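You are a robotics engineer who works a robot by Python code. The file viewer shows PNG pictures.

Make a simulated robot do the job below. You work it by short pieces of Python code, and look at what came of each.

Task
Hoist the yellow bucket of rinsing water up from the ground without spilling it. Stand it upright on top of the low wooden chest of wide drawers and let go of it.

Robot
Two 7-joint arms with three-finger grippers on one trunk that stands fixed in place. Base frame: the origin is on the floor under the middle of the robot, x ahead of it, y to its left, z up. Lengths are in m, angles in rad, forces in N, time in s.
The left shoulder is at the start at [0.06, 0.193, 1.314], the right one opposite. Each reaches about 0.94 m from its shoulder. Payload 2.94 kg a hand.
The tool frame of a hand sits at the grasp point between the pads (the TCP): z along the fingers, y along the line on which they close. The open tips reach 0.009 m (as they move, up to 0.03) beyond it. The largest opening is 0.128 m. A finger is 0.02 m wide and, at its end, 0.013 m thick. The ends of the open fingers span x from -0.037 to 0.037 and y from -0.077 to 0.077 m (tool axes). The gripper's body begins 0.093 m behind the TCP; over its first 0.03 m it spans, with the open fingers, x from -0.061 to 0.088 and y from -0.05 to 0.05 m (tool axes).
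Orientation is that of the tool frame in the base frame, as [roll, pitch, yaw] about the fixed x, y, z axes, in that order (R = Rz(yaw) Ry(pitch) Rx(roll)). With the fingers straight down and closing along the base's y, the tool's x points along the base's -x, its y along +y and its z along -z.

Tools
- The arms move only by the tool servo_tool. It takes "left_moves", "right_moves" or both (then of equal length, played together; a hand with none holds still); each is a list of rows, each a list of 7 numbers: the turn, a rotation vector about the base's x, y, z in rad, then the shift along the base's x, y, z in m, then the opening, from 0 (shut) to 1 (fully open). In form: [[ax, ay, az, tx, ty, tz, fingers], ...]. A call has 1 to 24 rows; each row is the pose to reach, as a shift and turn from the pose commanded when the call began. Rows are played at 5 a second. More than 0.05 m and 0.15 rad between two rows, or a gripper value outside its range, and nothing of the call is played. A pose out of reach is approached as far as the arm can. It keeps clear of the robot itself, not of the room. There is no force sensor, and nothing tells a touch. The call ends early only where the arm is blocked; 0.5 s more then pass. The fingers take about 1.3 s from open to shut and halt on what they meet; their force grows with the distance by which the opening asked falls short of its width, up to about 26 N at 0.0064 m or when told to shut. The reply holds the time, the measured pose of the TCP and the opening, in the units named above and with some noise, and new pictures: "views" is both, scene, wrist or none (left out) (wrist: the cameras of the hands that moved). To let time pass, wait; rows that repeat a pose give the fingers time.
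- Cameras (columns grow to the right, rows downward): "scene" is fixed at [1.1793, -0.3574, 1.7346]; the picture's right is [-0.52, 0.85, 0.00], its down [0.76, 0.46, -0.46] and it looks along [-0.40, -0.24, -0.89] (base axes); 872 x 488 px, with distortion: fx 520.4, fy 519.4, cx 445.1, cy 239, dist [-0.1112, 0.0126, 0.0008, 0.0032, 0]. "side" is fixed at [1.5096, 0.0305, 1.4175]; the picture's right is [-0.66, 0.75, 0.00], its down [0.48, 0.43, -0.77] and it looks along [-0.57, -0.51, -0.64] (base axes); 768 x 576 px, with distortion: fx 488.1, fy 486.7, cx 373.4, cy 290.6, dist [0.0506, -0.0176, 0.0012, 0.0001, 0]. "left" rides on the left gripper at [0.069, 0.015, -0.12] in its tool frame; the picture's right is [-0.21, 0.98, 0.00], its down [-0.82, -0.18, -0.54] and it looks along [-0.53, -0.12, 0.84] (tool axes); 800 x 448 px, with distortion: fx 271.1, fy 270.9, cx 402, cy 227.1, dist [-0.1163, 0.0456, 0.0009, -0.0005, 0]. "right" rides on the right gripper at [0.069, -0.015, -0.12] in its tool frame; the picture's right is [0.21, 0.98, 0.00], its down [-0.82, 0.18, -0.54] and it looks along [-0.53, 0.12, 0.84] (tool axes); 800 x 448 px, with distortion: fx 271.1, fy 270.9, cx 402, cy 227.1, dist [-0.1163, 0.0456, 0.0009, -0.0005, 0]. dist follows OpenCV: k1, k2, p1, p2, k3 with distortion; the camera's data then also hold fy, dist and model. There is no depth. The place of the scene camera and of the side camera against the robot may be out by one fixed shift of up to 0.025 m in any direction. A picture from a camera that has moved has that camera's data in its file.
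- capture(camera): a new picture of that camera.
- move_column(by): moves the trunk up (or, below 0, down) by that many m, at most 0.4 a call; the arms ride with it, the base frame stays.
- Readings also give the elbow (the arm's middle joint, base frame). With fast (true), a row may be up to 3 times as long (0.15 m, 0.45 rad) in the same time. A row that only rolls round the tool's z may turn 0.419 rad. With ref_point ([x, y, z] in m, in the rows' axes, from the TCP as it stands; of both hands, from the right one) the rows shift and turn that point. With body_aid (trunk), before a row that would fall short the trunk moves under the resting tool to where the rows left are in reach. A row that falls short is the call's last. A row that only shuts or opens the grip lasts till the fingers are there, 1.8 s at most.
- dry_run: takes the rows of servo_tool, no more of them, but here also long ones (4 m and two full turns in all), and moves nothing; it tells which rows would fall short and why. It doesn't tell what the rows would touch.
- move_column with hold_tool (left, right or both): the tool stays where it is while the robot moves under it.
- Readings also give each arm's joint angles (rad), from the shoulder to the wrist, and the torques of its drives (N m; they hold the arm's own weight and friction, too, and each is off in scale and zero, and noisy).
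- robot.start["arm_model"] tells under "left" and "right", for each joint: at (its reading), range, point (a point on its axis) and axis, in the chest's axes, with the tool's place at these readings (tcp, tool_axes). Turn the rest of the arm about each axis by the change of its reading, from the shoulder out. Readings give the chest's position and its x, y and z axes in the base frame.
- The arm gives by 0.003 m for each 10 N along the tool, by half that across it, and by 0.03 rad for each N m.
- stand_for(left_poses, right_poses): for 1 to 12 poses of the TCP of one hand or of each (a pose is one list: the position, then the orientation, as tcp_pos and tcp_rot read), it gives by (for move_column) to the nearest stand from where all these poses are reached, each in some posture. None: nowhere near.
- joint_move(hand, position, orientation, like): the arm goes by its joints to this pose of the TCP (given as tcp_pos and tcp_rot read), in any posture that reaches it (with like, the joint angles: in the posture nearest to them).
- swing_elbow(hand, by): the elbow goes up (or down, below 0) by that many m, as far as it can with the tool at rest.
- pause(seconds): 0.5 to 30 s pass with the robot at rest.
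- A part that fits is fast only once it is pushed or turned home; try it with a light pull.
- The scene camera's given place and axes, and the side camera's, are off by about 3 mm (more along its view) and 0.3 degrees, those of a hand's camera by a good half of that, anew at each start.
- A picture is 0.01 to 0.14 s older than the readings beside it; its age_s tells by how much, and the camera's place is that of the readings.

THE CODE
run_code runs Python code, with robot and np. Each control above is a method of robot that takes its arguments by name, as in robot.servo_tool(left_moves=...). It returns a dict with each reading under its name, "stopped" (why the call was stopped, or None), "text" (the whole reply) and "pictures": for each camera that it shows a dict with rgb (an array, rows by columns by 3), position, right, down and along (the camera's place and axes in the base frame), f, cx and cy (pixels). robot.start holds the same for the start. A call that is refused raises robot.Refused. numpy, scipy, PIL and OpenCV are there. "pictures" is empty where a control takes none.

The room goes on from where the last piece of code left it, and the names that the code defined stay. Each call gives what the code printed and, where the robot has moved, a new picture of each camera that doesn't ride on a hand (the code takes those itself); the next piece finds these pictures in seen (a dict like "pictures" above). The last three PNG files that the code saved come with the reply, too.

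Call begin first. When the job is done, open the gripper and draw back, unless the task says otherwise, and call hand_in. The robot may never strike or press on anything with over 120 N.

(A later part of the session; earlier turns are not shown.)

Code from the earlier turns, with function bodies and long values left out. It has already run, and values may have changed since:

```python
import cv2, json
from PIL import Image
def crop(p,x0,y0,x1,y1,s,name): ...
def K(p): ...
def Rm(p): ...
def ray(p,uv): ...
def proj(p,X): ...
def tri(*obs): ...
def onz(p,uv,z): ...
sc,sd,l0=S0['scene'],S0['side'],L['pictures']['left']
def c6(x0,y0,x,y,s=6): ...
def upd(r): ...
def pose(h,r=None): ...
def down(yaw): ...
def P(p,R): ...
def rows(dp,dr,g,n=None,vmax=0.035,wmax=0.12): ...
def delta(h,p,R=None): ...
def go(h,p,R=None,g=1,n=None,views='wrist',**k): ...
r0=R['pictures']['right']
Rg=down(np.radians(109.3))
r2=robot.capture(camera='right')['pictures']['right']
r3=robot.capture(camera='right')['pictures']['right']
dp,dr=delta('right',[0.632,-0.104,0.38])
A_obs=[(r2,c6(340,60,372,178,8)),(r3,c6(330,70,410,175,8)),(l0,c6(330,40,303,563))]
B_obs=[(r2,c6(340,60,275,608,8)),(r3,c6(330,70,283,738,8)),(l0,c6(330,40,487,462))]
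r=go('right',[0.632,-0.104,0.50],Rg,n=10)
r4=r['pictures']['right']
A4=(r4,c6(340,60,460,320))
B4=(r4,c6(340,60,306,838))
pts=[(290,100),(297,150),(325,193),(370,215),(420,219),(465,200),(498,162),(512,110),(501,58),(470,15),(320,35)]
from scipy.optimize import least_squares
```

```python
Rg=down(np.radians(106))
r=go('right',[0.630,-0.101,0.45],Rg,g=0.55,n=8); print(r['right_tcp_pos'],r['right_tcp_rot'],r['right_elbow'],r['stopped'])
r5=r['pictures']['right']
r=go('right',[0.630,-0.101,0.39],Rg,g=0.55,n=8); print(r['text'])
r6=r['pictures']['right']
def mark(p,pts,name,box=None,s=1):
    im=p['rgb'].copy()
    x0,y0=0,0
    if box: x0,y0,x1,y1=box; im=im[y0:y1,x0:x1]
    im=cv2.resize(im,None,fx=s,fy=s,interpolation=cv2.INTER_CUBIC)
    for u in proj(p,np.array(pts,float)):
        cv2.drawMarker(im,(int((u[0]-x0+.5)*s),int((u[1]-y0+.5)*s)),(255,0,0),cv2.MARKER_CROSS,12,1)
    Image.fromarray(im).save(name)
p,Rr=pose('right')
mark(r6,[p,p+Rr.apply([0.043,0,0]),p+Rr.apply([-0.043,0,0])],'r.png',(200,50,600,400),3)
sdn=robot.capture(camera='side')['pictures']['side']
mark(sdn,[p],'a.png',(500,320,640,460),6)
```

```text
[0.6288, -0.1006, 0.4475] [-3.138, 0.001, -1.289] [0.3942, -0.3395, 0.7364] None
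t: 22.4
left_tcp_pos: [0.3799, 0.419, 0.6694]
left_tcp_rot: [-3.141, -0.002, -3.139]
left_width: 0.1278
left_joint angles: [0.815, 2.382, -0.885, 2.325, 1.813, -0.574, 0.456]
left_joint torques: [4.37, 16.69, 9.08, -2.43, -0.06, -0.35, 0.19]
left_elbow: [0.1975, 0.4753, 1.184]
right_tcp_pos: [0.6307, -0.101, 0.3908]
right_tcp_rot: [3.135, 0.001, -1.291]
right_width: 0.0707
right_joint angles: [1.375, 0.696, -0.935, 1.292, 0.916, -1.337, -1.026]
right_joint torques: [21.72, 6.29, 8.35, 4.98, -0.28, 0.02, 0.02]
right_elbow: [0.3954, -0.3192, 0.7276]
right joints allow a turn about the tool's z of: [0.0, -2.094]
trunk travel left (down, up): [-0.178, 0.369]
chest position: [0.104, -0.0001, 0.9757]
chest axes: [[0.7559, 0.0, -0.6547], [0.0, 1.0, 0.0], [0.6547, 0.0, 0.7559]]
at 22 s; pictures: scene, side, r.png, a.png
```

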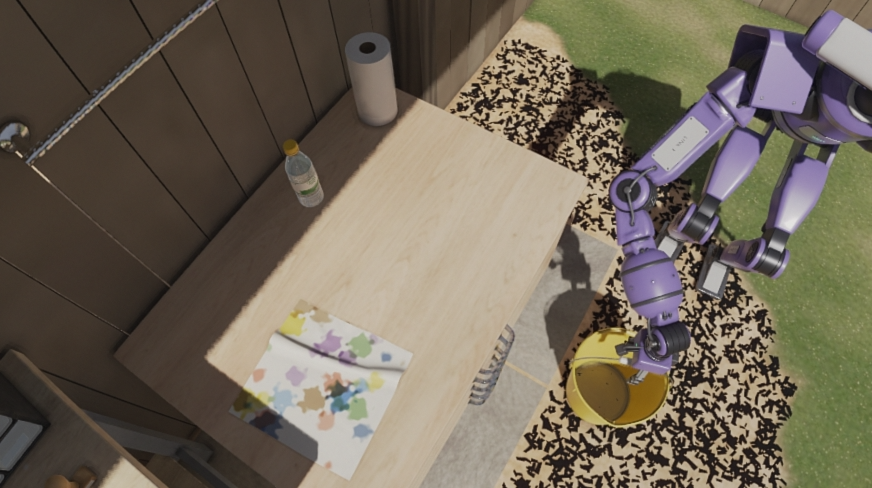

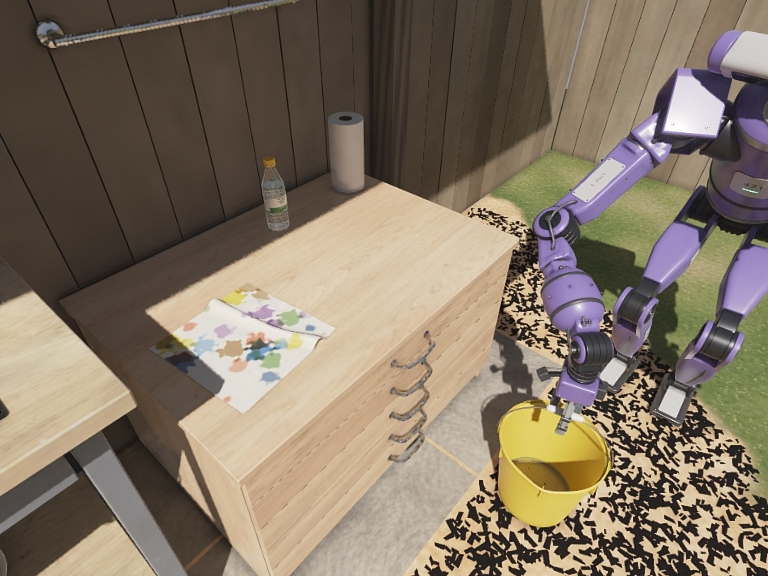

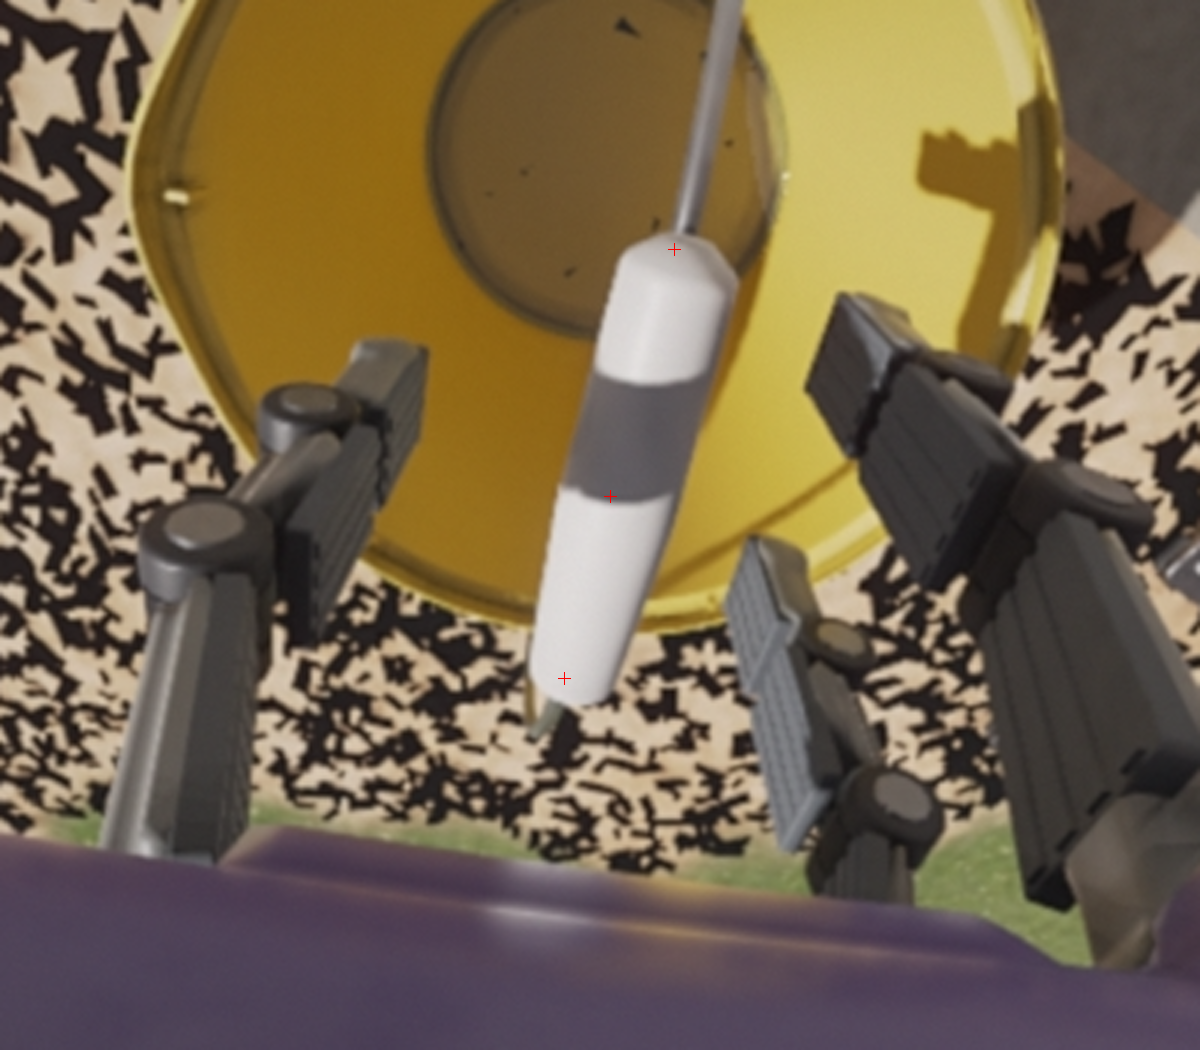

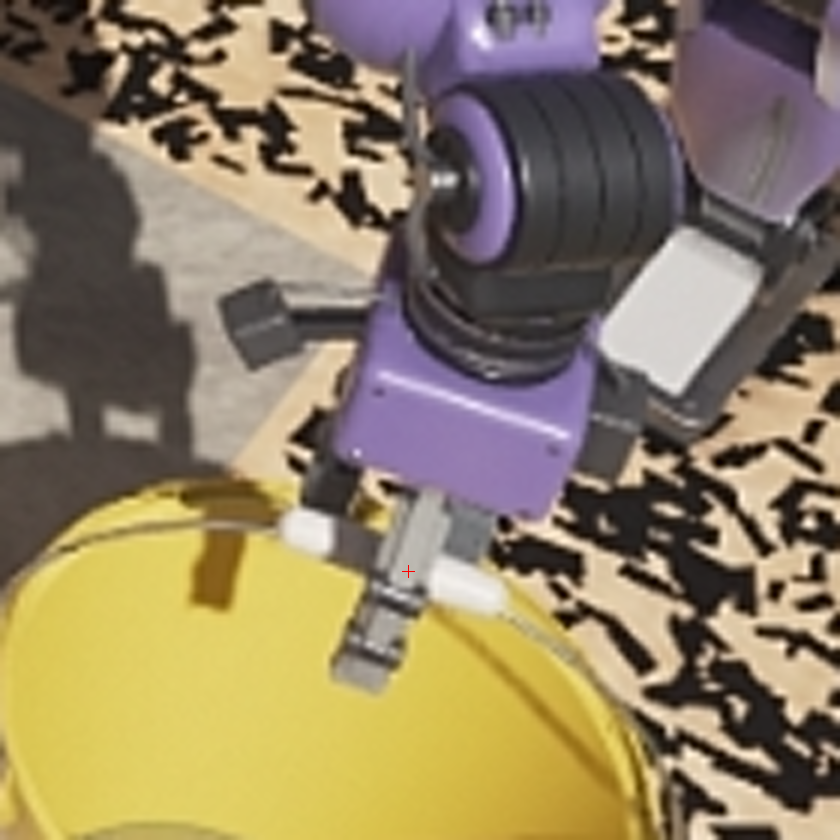

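```python
rw=[[0,0,0,-0.001,0,-0.003,g] for g in (0.5,0.42,0.34,0.27,0.21,0.15,0.08,0.0,0,0,0,0)]
r=upd(robot.servo_tool(right_moves=rw,views='both')); print(r['text'])
r7=r['pictures']['right']; p,Rr=pose('right')
mark(r7,[p,p+Rr.apply([0.043,0,0]),p+Rr.apply([-0.043,0,0])],'r.png',(200,50,600,400),3)
mark(r['pictures']['side'],[p],'a.png',(500,320,640,460),6)
tq0=np.array(r['right_joint torques'])
```

```text
t: 25.7
left_tcp_pos: [0.38, 0.419, 0.6694]
left_tcp_rot: [-3.141, -0.002, -3.139]
left_width: 0.1278
left_joint angles: [0.815, 2.381, -0.885, 2.325, 1.813, -0.574, 0.456]
left_joint torques: [4.13, 17.08, 9.08, -2.24, -0.09, -0.31, 0.18]
left_elbow: [0.1975, 0.4753, 1.184]
right_tcp_pos: [0.6297, -0.1018, 0.3874]
right_tcp_rot: [3.133, 0.001, -1.29]
right_width: 0.0188
right_joint angles: [1.37, 0.693, -0.937, 1.285, 0.915, -1.332, -1.03]
right_joint torques: [22.43, 6.18, 8.57, 4.76, -0.28, 0.13, -0.03]
right_elbow: [0.394, -0.3199, 0.7283]
right joints allow a turn about the tool's z of: [0.0, -2.094]
trunk travel left (down, up): [-0.178, 0.369]
chest position: [0.104, -0.0001, 0.9757]
chest axes: [[0.7558, 0.0, -0.6547], [0.0, 1.0, 0.0], [0.6547, 0.0, 0.7558]]
Traceback (most recent call last):
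  File "code11", line 6, in <module>
    mark(r['pictures']['side'],[p],'a.png',(500,320,640,460),6)
         ~~~~~~~~~~~~~^^^^^^^^
KeyError: 'side'
at 26 s; pictures: scene, side, r.png
```

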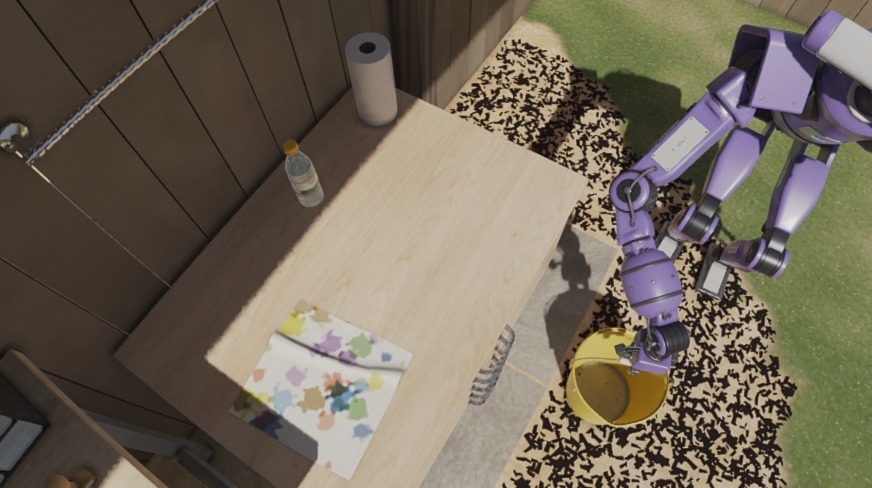

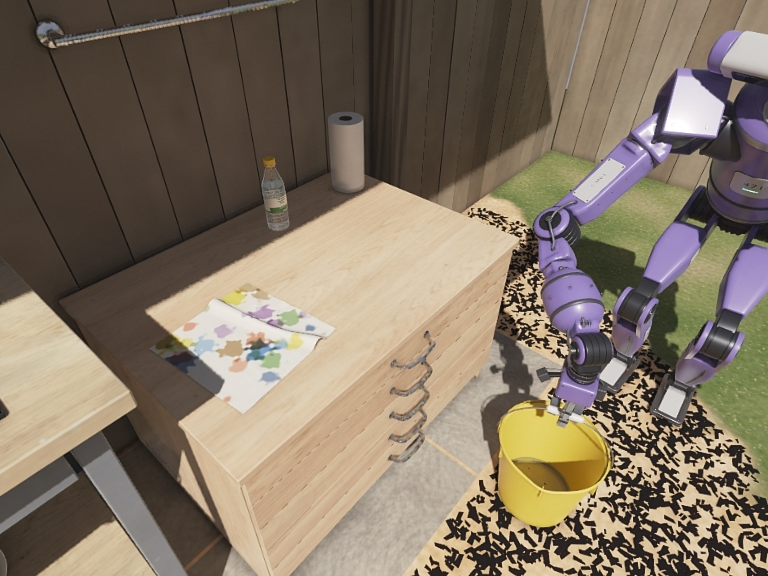

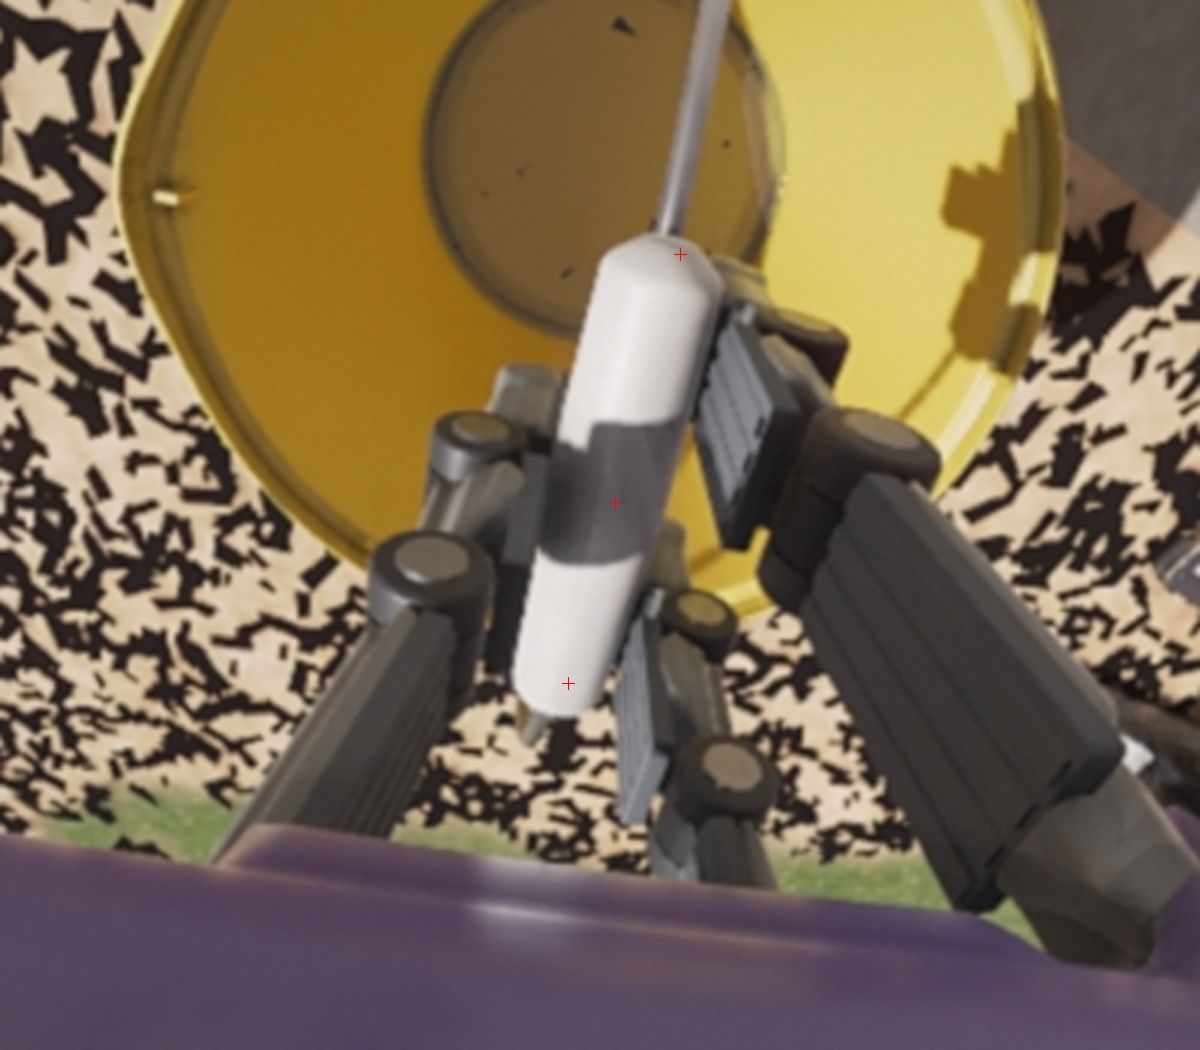

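```python
tq0=np.array(r['right_joint torques'])
def cap(c): return robot.capture(camera=c)['pictures'][c]
r=upd(robot.servo_tool(right_moves=rows([0,0,0.04],[0,0,0],0,12),views='wrist')); print(r['text'])
r8=r['pictures']['right']; p,Rr=pose('right')
mark(r8,[p,p+Rr.apply([0.043,0,0]),p+Rr.apply([-0.043,0,0])],'r.png',(200,50,600,400),3)
r=upd(robot.pause(seconds=4)); print(r['right_tcp_pos'],r['right_width'],np.array(r['right_joint torques'])-tq0)
r9=cap('right'); p,Rr=pose('right')
mark(r9,[p,p+Rr.apply([0.043,0,0]),p+Rr.apply([-0.043,0,0])],'r2.png',(200,50,600,400),3)
```

```text
t: 28.6
left_tcp_pos: [0.3803, 0.419, 0.6692]
left_tcp_rot: [3.141, -0.002, -3.139]
left_width: 0.1278
left_joint angles: [0.813, 2.381, -0.885, 2.325, 1.813, -0.574, 0.457]
left_joint torques: [3.99, 17.34, 9.09, -2.24, -0.08, -0.35, 0.16]
left_elbow: [0.1975, 0.4753, 1.184]
right_tcp_pos: [0.6302, -0.1019, 0.4293]
right_tcp_rot: [3.135, -0.004, -1.291]
right_width: 0.0188
right_joint angles: [1.398, 0.75, -0.934, 1.4, 0.949, -1.403, -0.976]
right_joint torques: [26.15, 7.41, 11.88, 6.36, -0.03, 0.16, -0.04]
right_elbow: [0.4014, -0.3351, 0.7423]
right joints allow a turn about the tool's z of: [0.175, -2.094]
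trunk travel left (down, up): [-0.178, 0.369]
chest position: [0.1045, -0.0001, 0.9759]
chest axes: [[0.7556, 0.0, -0.655], [0.0, 1.0, 0.0], [0.655, 0.0, 0.7556]]
[0.6301, -0.1019, 0.4291] 0.0188 [ 4.73  0.5   2.83  1.5   0.17 -0.03  0.02]
at 33 s; pictures: scene, side, r.png, r2.png
```

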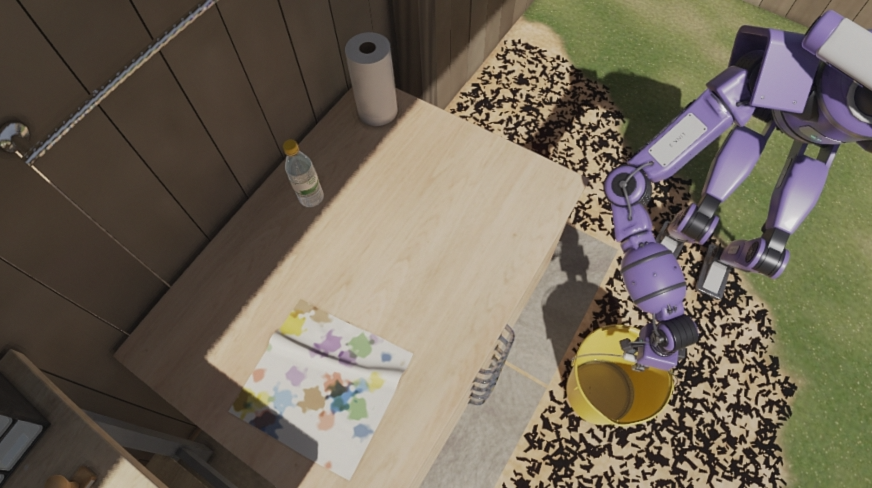

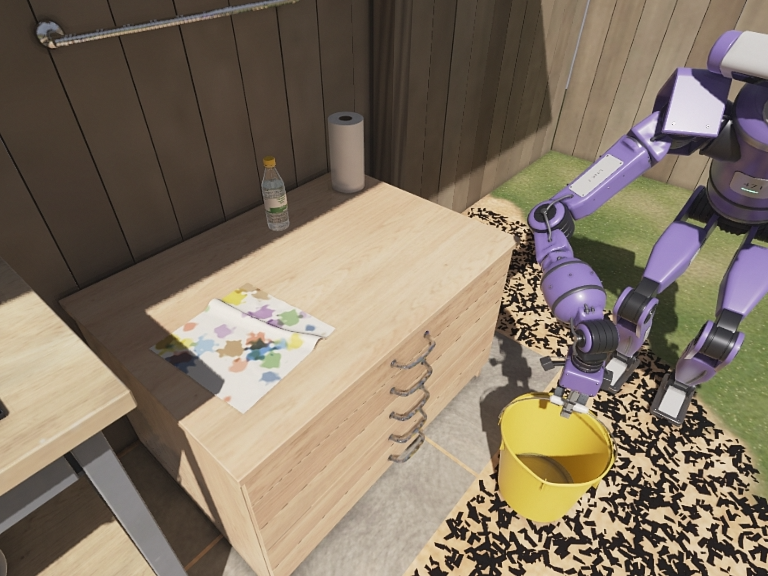

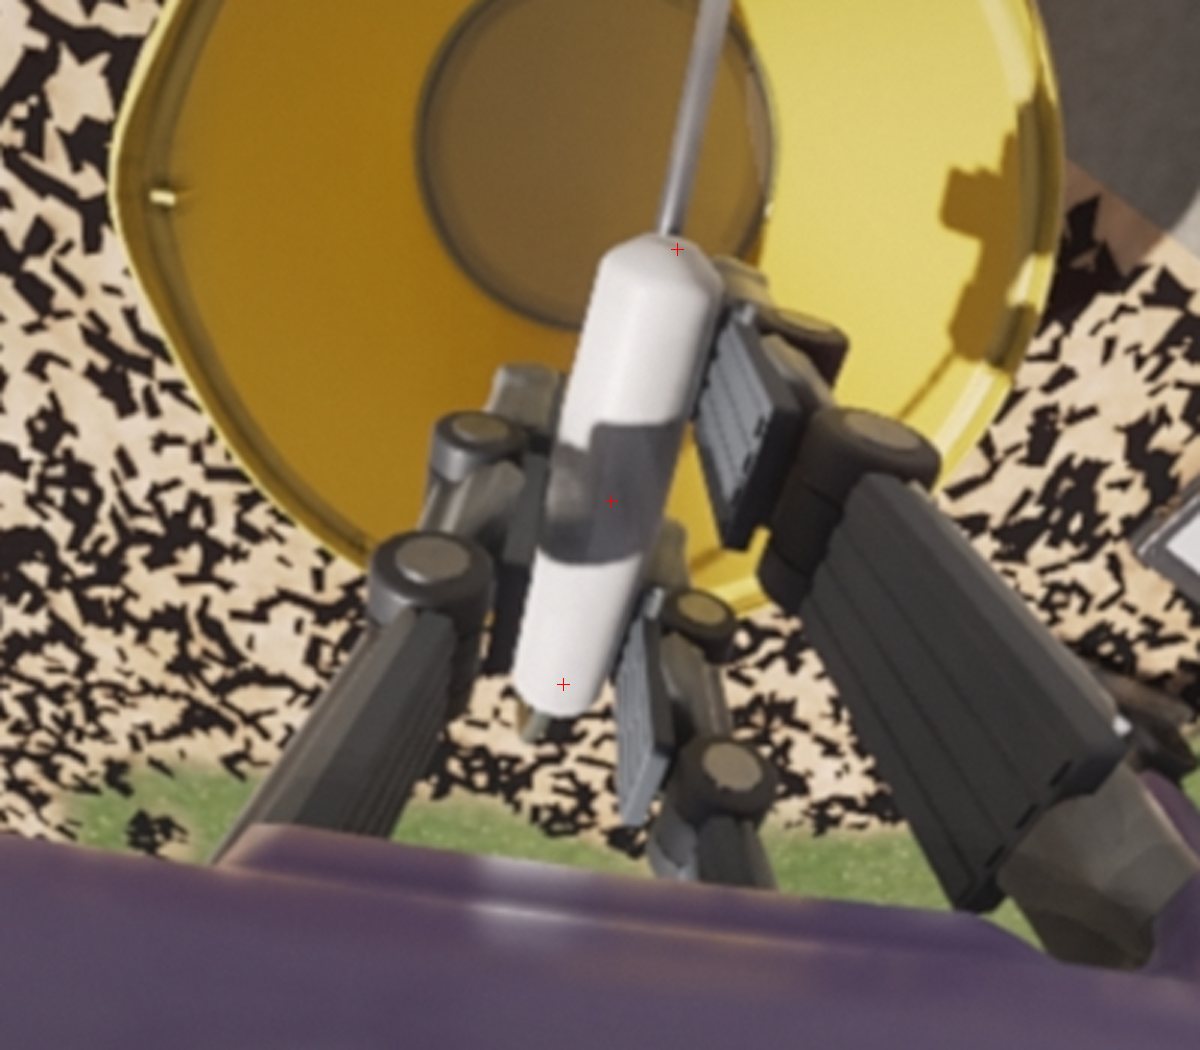

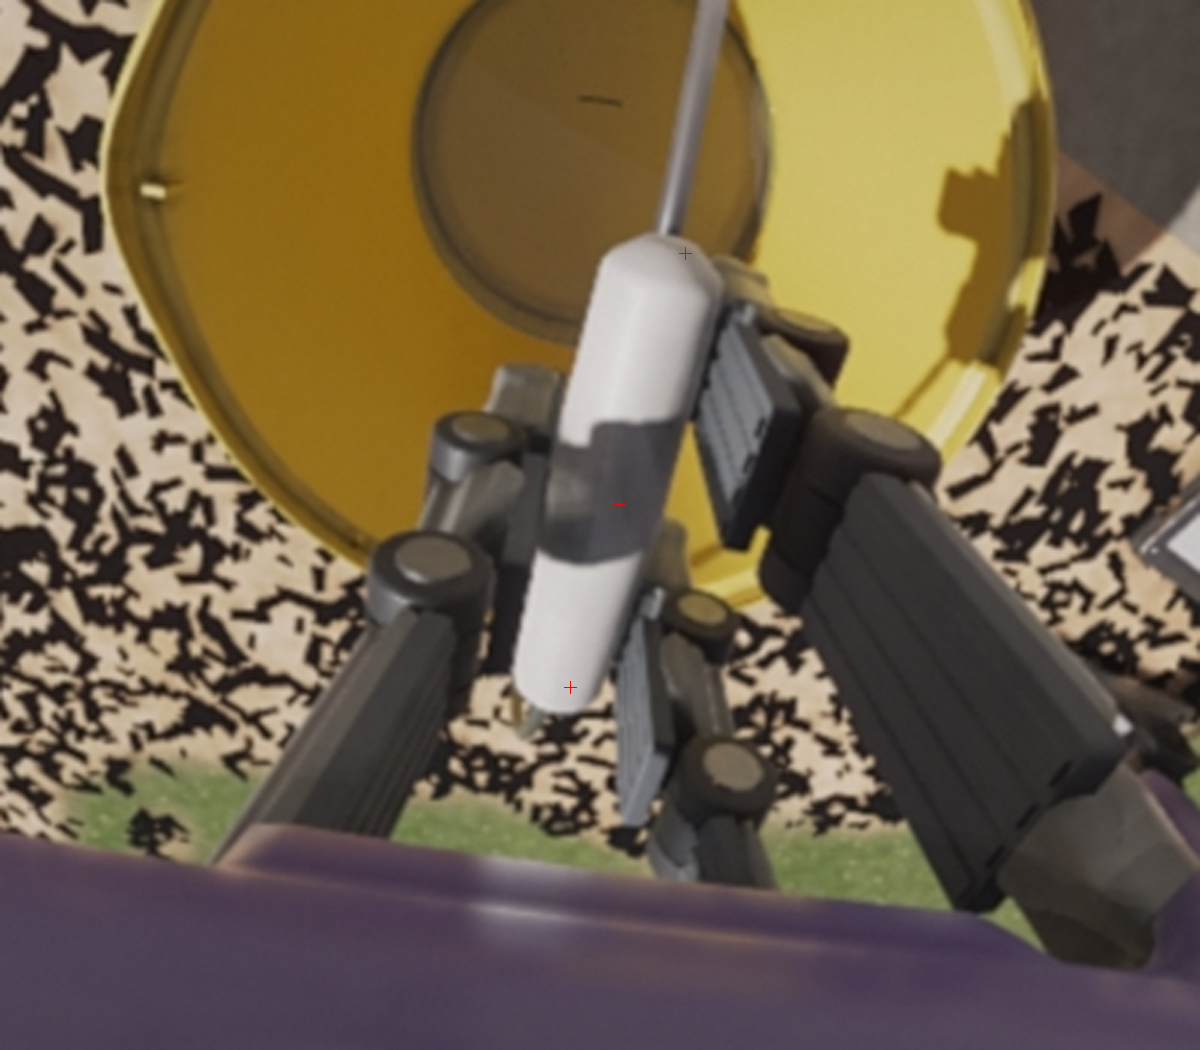

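```python
r=upd(robot.servo_tool(right_moves=rows([0,0,0.15],[0,0,0],0,18),views='wrist')); print(r['right_tcp_pos'],r['right_tcp_rot'],r['right_width'],r['stopped'])
r=upd(robot.move_column(by=0.22)); print(r['text'])
r10=cap('right'); p,Rr=pose('right')
mark(r10,[p,p+Rr.apply([0.043,0,0]),p+Rr.apply([-0.043,0,0])],'r2.png',(200,0,600,400),2)
```

```text
[0.6284, -0.1013, 0.579] [3.135, 0.001, -1.29] 0.0193 None
t: 40.1
left_tcp_pos: [0.3794, 0.4193, 0.8881]
left_tcp_rot: [3.141, -0.002, -3.139]
left_width: 0.1278
left_joint angles: [0.667, 2.162, -0.731, 2.21, 1.772, -0.82, 0.496]
left_joint torques: [6.25, 18.67, 11.14, -2.02, -0.05, -0.3, 0.21]
left_elbow: [0.1495, 0.5116, 1.3531]
right_tcp_pos: [0.6299, -0.1029, 0.7972]
right_tcp_rot: [3.137, 0.004, -1.292]
right_width: 0.0193
right_joint angles: [1.363, 0.747, -0.782, 1.489, 1.07, -1.681, -0.991]
right_joint torques: [30.17, 7.0, 12.68, 6.19, -0.3, 0.06, -0.01]
right_elbow: [0.392, -0.3397, 1.0155]
trunk travel left (down, up): [-0.398, 0.149]
chest position: [0.0574, -0.0013, 1.188]
chest axes: [[0.8734, 0.0001, -0.4869], [0.0, 1.0, 0.0003], [0.4869, -0.0003, 0.8734]]
at 40 s; pictures: scene, side, r2.png
```

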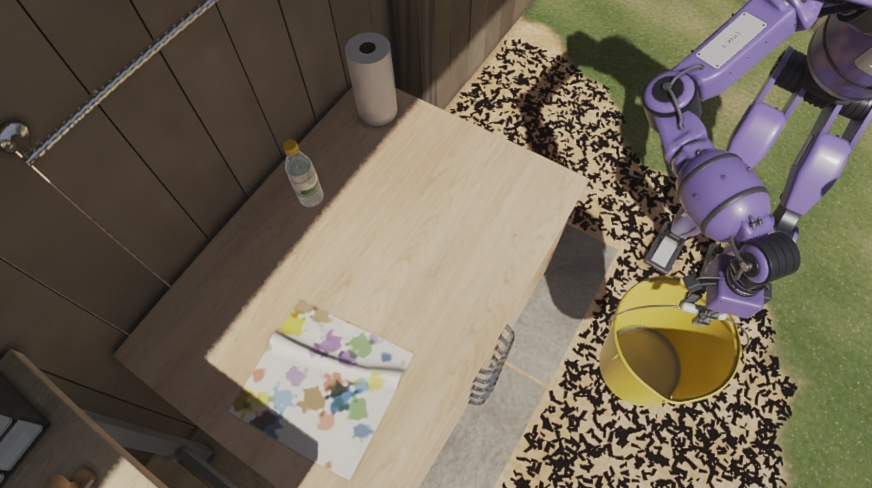

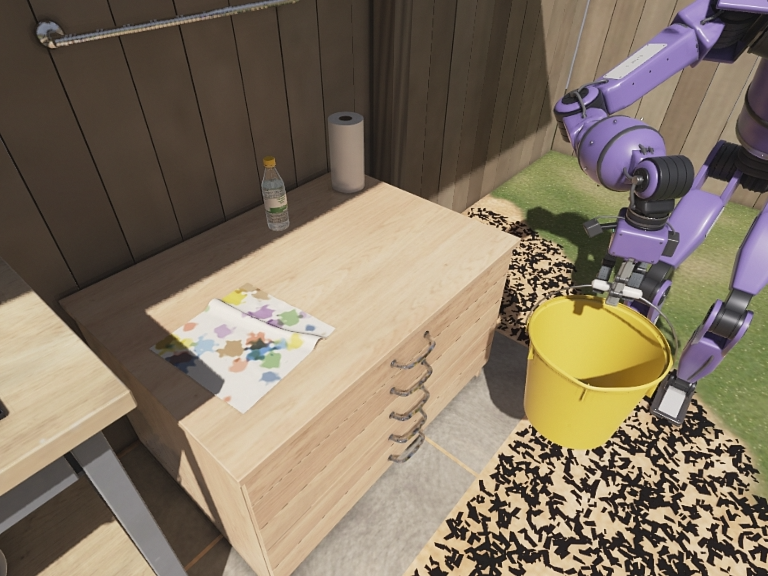

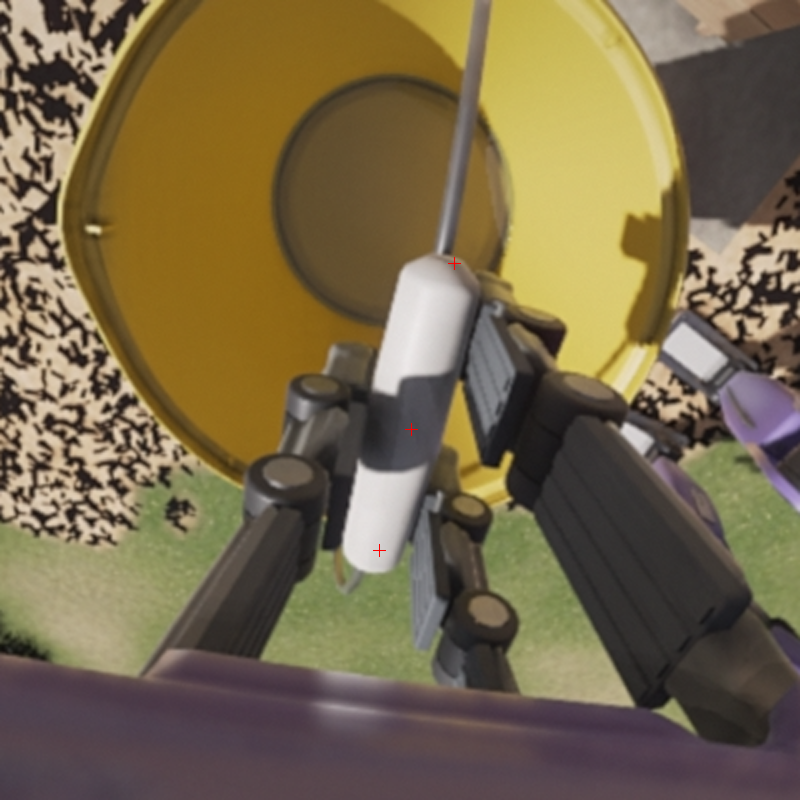

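```python
p,Rr=pose('right')
def wp(ps,yaws):
    return [list(map(float,np.r_[0,0,np.radians(y),np.array(q)-p,0])) for q,y in zip(ps,yaws)]
for yw in (0,-20):
  for tgt in ([0.54,-0.66],[0.56,-0.66],[0.53,-0.64]):
    print(yw,tgt,robot.dry_run(right_moves=wp([[0.62,-0.12,1.075],[*tgt,1.075],[*tgt,1.0],[*tgt,1.10]],[0,yw,yw,yw]))['text'])
crop(r0,370,70,430,130,10,'a.png');crop(sd,488,210,548,270,10,'b.png');crop(l0,100,0,160,60,10,'c.png')
```

```text
0 [0.54, -0.66] every row is in reach
0 [0.56, -0.66] every row is in reach
0 [0.53, -0.64] every row is in reach
-20 [0.54, -0.66] every row is in reach
-20 [0.56, -0.66] every row is in reach
-20 [0.53, -0.64] every row is in reach
at 40 s; pictures: scene, side, a.png, b.png, c.png
```

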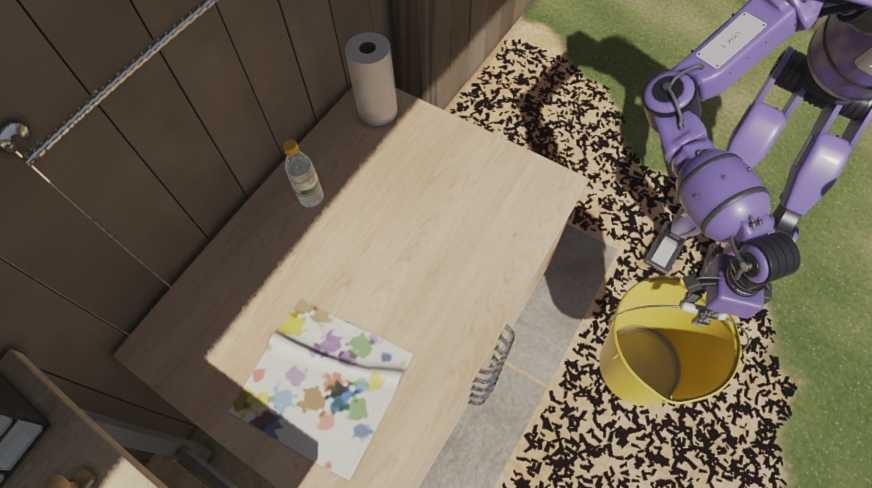

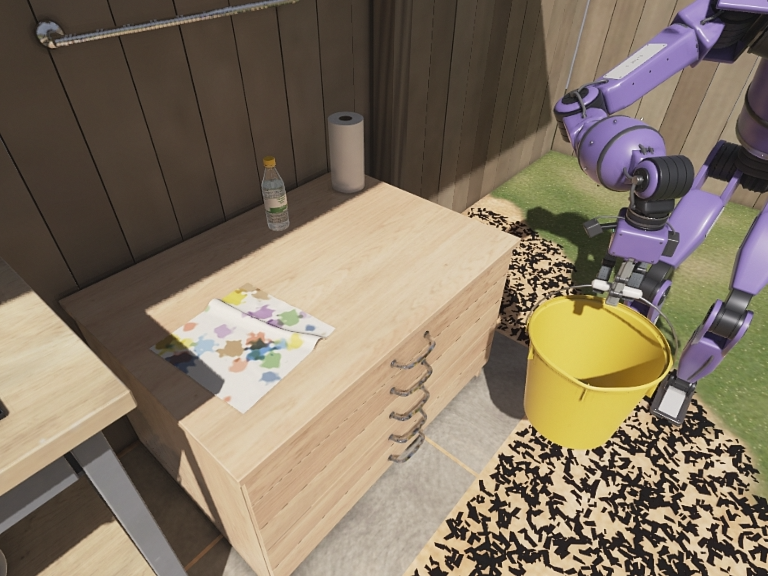

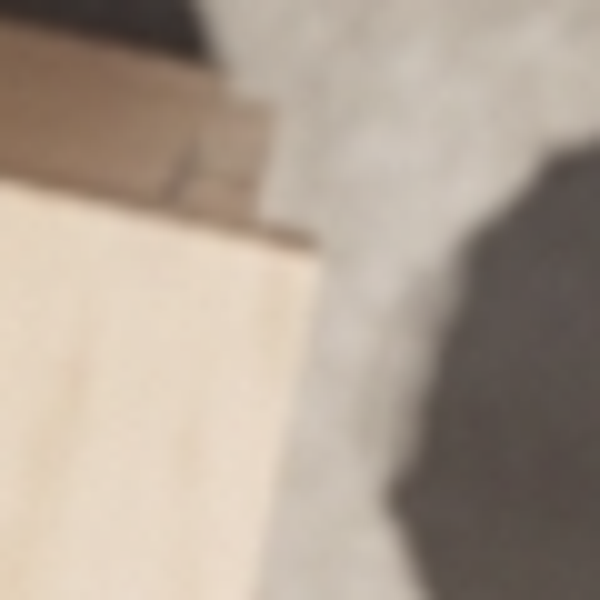

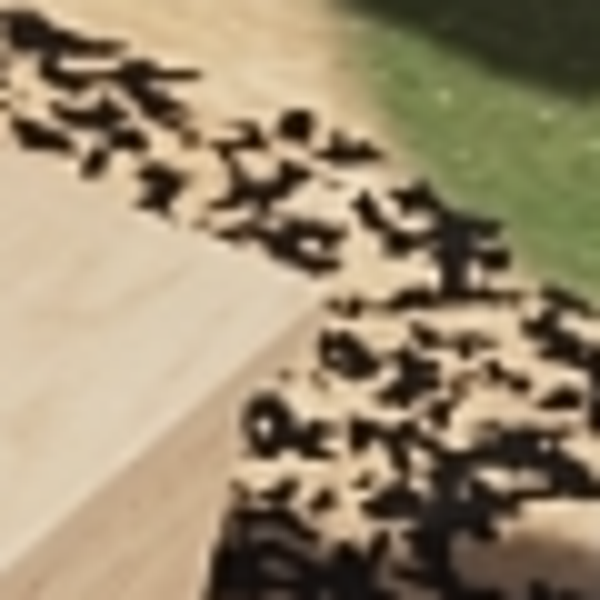

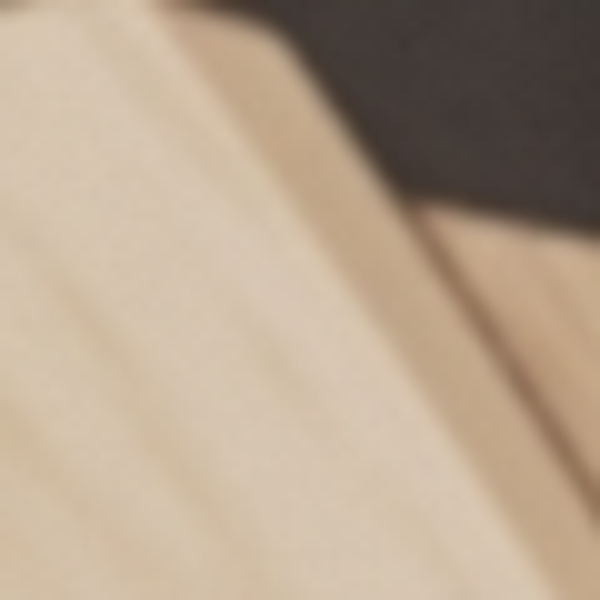

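```python
print(tri((r0,c6(370,70,320,262,10)),(sd,c6(488,210,328,288,10))))
print(tri((r0,c6(370,70,320,262,10)),(l0,c6(100,0,153,0,10))))
print(tri((r0,c6(370,70,320,262,10)),(l0,c6(100,0,153,0,10)),(sd,c6(488,210,328,288,10))))
dp=np.array([0.61,-0.12,1.075])-p
print(robot.dry_run(right_moves=rows(dp,[0,0,0],0,24))['text'])
r=upd(robot.servo_tool(right_moves=rows(dp,[0,0,0],0,24),views='wrist')); print(r['text'])
Image.fromarray(r['pictures']['right']['rgb']).save('r.png')
```

```text
(array([ 0.3329, -0.4356,  0.6206]), [array([-2.7,  0.4]), array([1.6, 0.3])])
(array([ 0.3321, -0.4316,  0.617 ]), [array([-0.2,  0.2]), array([-0.1, -0.4])])
(array([ 0.3324, -0.4347,  0.6181]), [array([-2. ,  0.1]), array([-2.9,  0.1]), array([1.8, 1. ])])
every row is in reach
t: 46.0
left_tcp_pos: [0.3799, 0.4191, 0.888]
left_tcp_rot: [3.141, -0.002, -3.139]
left_width: 0.1278
left_joint angles: [0.677, 2.182, -0.735, 2.215, 1.791, -0.815, 0.485]
left_joint torques: [5.65, 17.71, 11.37, -2.39, -0.12, -0.4, 0.2]
left_elbow: [0.1479, 0.5083, 1.3519]
right_tcp_pos: [0.6108, -0.1177, 1.0764]
right_tcp_rot: [3.137, -0.002, -1.292]
right_width: 0.0193
right_joint angles: [1.986, 1.091, -1.063, 1.644, 1.695, -1.805, -0.82]
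right_joint torques: [30.01, 6.04, 14.37, -1.69, -0.14, 0.11, 0.0]
right_elbow: [0.4129, -0.3826, 1.2341]
right joints allow a turn about the tool's z of: [3.84, -2.094]
trunk travel left (down, up): [-0.398, 0.149]
chest position: [0.0597, 0.0005, 1.1839]
chest axes: [[0.8703, 0.0001, -0.4925], [0.0, 1.0, 0.0002], [0.4925, -0.0002, 0.8703]]
at 46 s; pictures: scene, side, r.png
```

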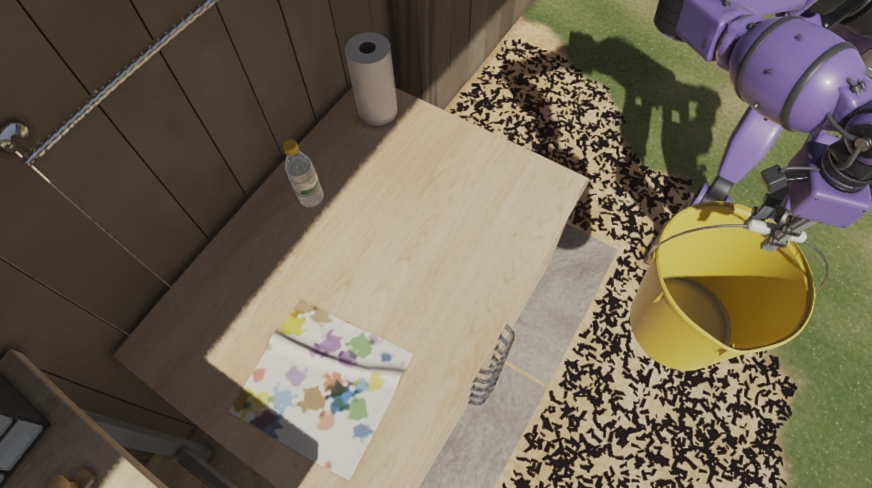

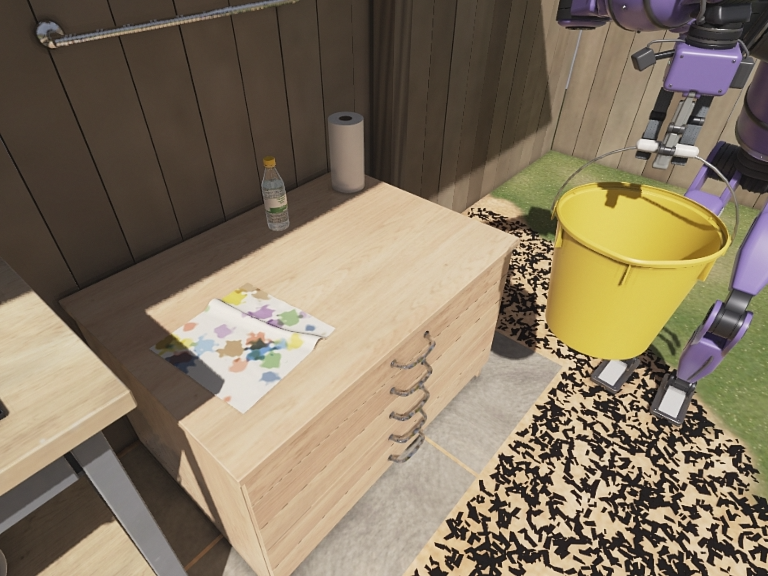

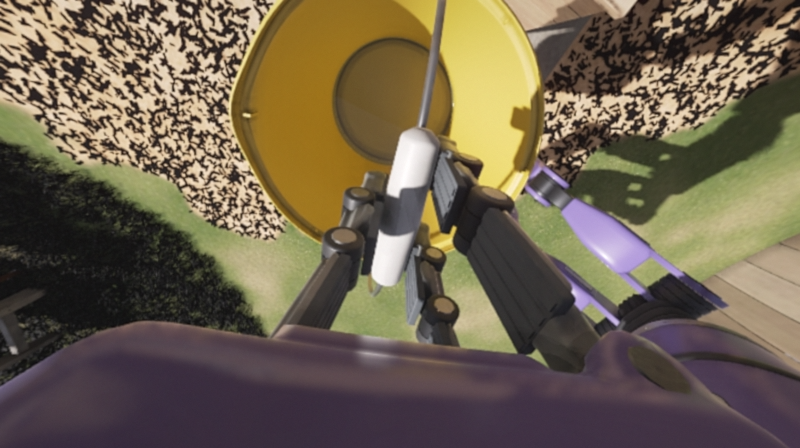

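```python
def mj(dp,g,n,dr=(0,0,0)):
    t=np.arange(1,n+1)/n; s=10*t**3-15*t**4+6*t**5
    return [list(map(float,np.r_[np.array(dr)*a,np.array(dp)*a,g])) for a in s]
p,Rr=pose('right')
rw=mj(np.array([0.55,-0.66,1.075])-p,0,24)
d=robot.dry_run(right_moves=rw)['text'];print(d)
if 'every row' in d:
    r=upd(robot.servo_tool(right_moves=rw,views='wrist')); print(r['text'])
    r=upd(robot.pause(seconds=2))
    Image.fromarray(cap('right')['rgb']).save('r.png')
```

```text
every row is in reach
t: 52.1
left_tcp_pos: [0.3796, 0.4188, 0.8883]
left_tcp_rot: [3.141, -0.002, -3.139]
left_width: 0.1278
left_joint angles: [0.679, 2.187, -0.735, 2.217, 1.794, -0.813, 0.483]
left_joint torques: [5.48, 17.95, 11.23, -2.48, -0.11, -0.33, 0.17]
left_elbow: [0.1479, 0.5086, 1.3531]
right_tcp_pos: [0.5489, -0.6607, 1.0756]
right_tcp_rot: [3.135, -0.003, -1.297]
right_width: 0.0193
right_joint angles: [1.688, 1.688, -1.026, 0.897, 1.655, -1.756, -2.182]
right_joint torques: [18.49, 14.37, 11.46, -1.4, -0.28, 0.17, -0.03]
right_elbow: [0.2482, -0.5193, 1.2535]
right joints allow a turn about the tool's z of: [5.061, -0.698]
trunk travel left (down, up): [-0.392, 0.155]
chest position: [0.0581, -0.0007, 1.1815]
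chest axes: [[0.8698, 0.0003, -0.4934], [0.0, 1.0, 0.0007], [0.4934, -0.0006, 0.8698]]
at 54 s; pictures: scene, side, r.png
```

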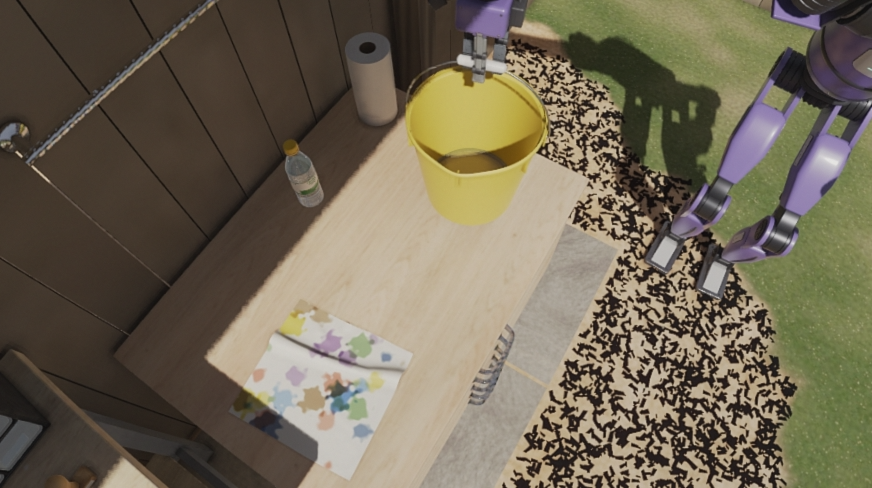

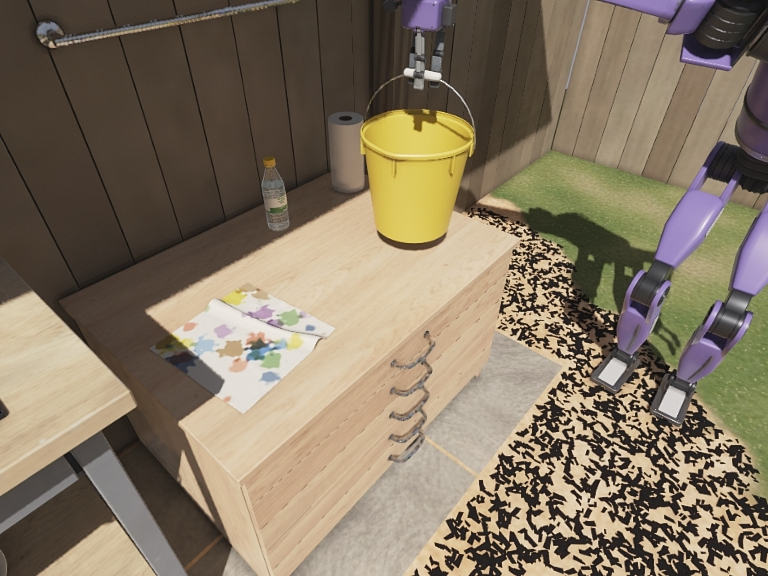

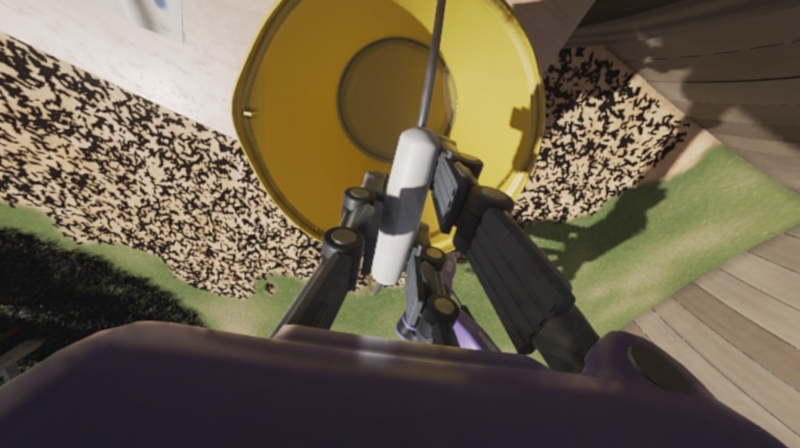

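```python
def rep(r): print(r['right_tcp_pos'],r['right_tcp_rot'],r['right_width'],r['right_joint torques'],r['stopped'])
r=upd(robot.servo_tool(right_moves=mj([0,0,-0.055],0,14),views='none')); rep(r)
for i in range(4):
    r=upd(robot.servo_tool(right_moves=mj([0,0,-0.004],0,4),views='none')); rep(r)
crop(cap('side'),330,40,500,280,4,'a.png')
p,Rr=pose('right')
mark(cap('right'),[p],'r2.png',(200,0,600,400),2)
```

```text
[0.548, -0.6613, 1.0198] [3.135, 0.002, -1.3] 0.0193 [18.46, 18.25, 11.63, -2.71, -0.43, 0.17, 0.01] None
[0.55, -0.6591, 1.0156] [3.138, -0.006, -1.299] 0.0193 [17.48, 18.07, 11.5, -3.16, -0.13, 0.0, -0.05] None
[0.5496, -0.6599, 1.0114] [3.137, -0.002, -1.299] 0.0193 [17.49, 18.28, 11.55, -3.26, -0.23, 0.15, -0.02] None
[0.5492, -0.6601, 1.0111] [-3.141, -0.005, -1.299] 0.0193 [15.06, 16.53, 9.9, -2.62, -0.23, -0.1, -0.12] None
[0.5498, -0.6595, 1.0103] [-3.141, -0.005, -1.299] 0.0193 [13.28, 12.56, 7.99, -1.94, 0.06, -0.12, -0.03] None
at 61 s; pictures: scene, side, a.png, r2.png
```

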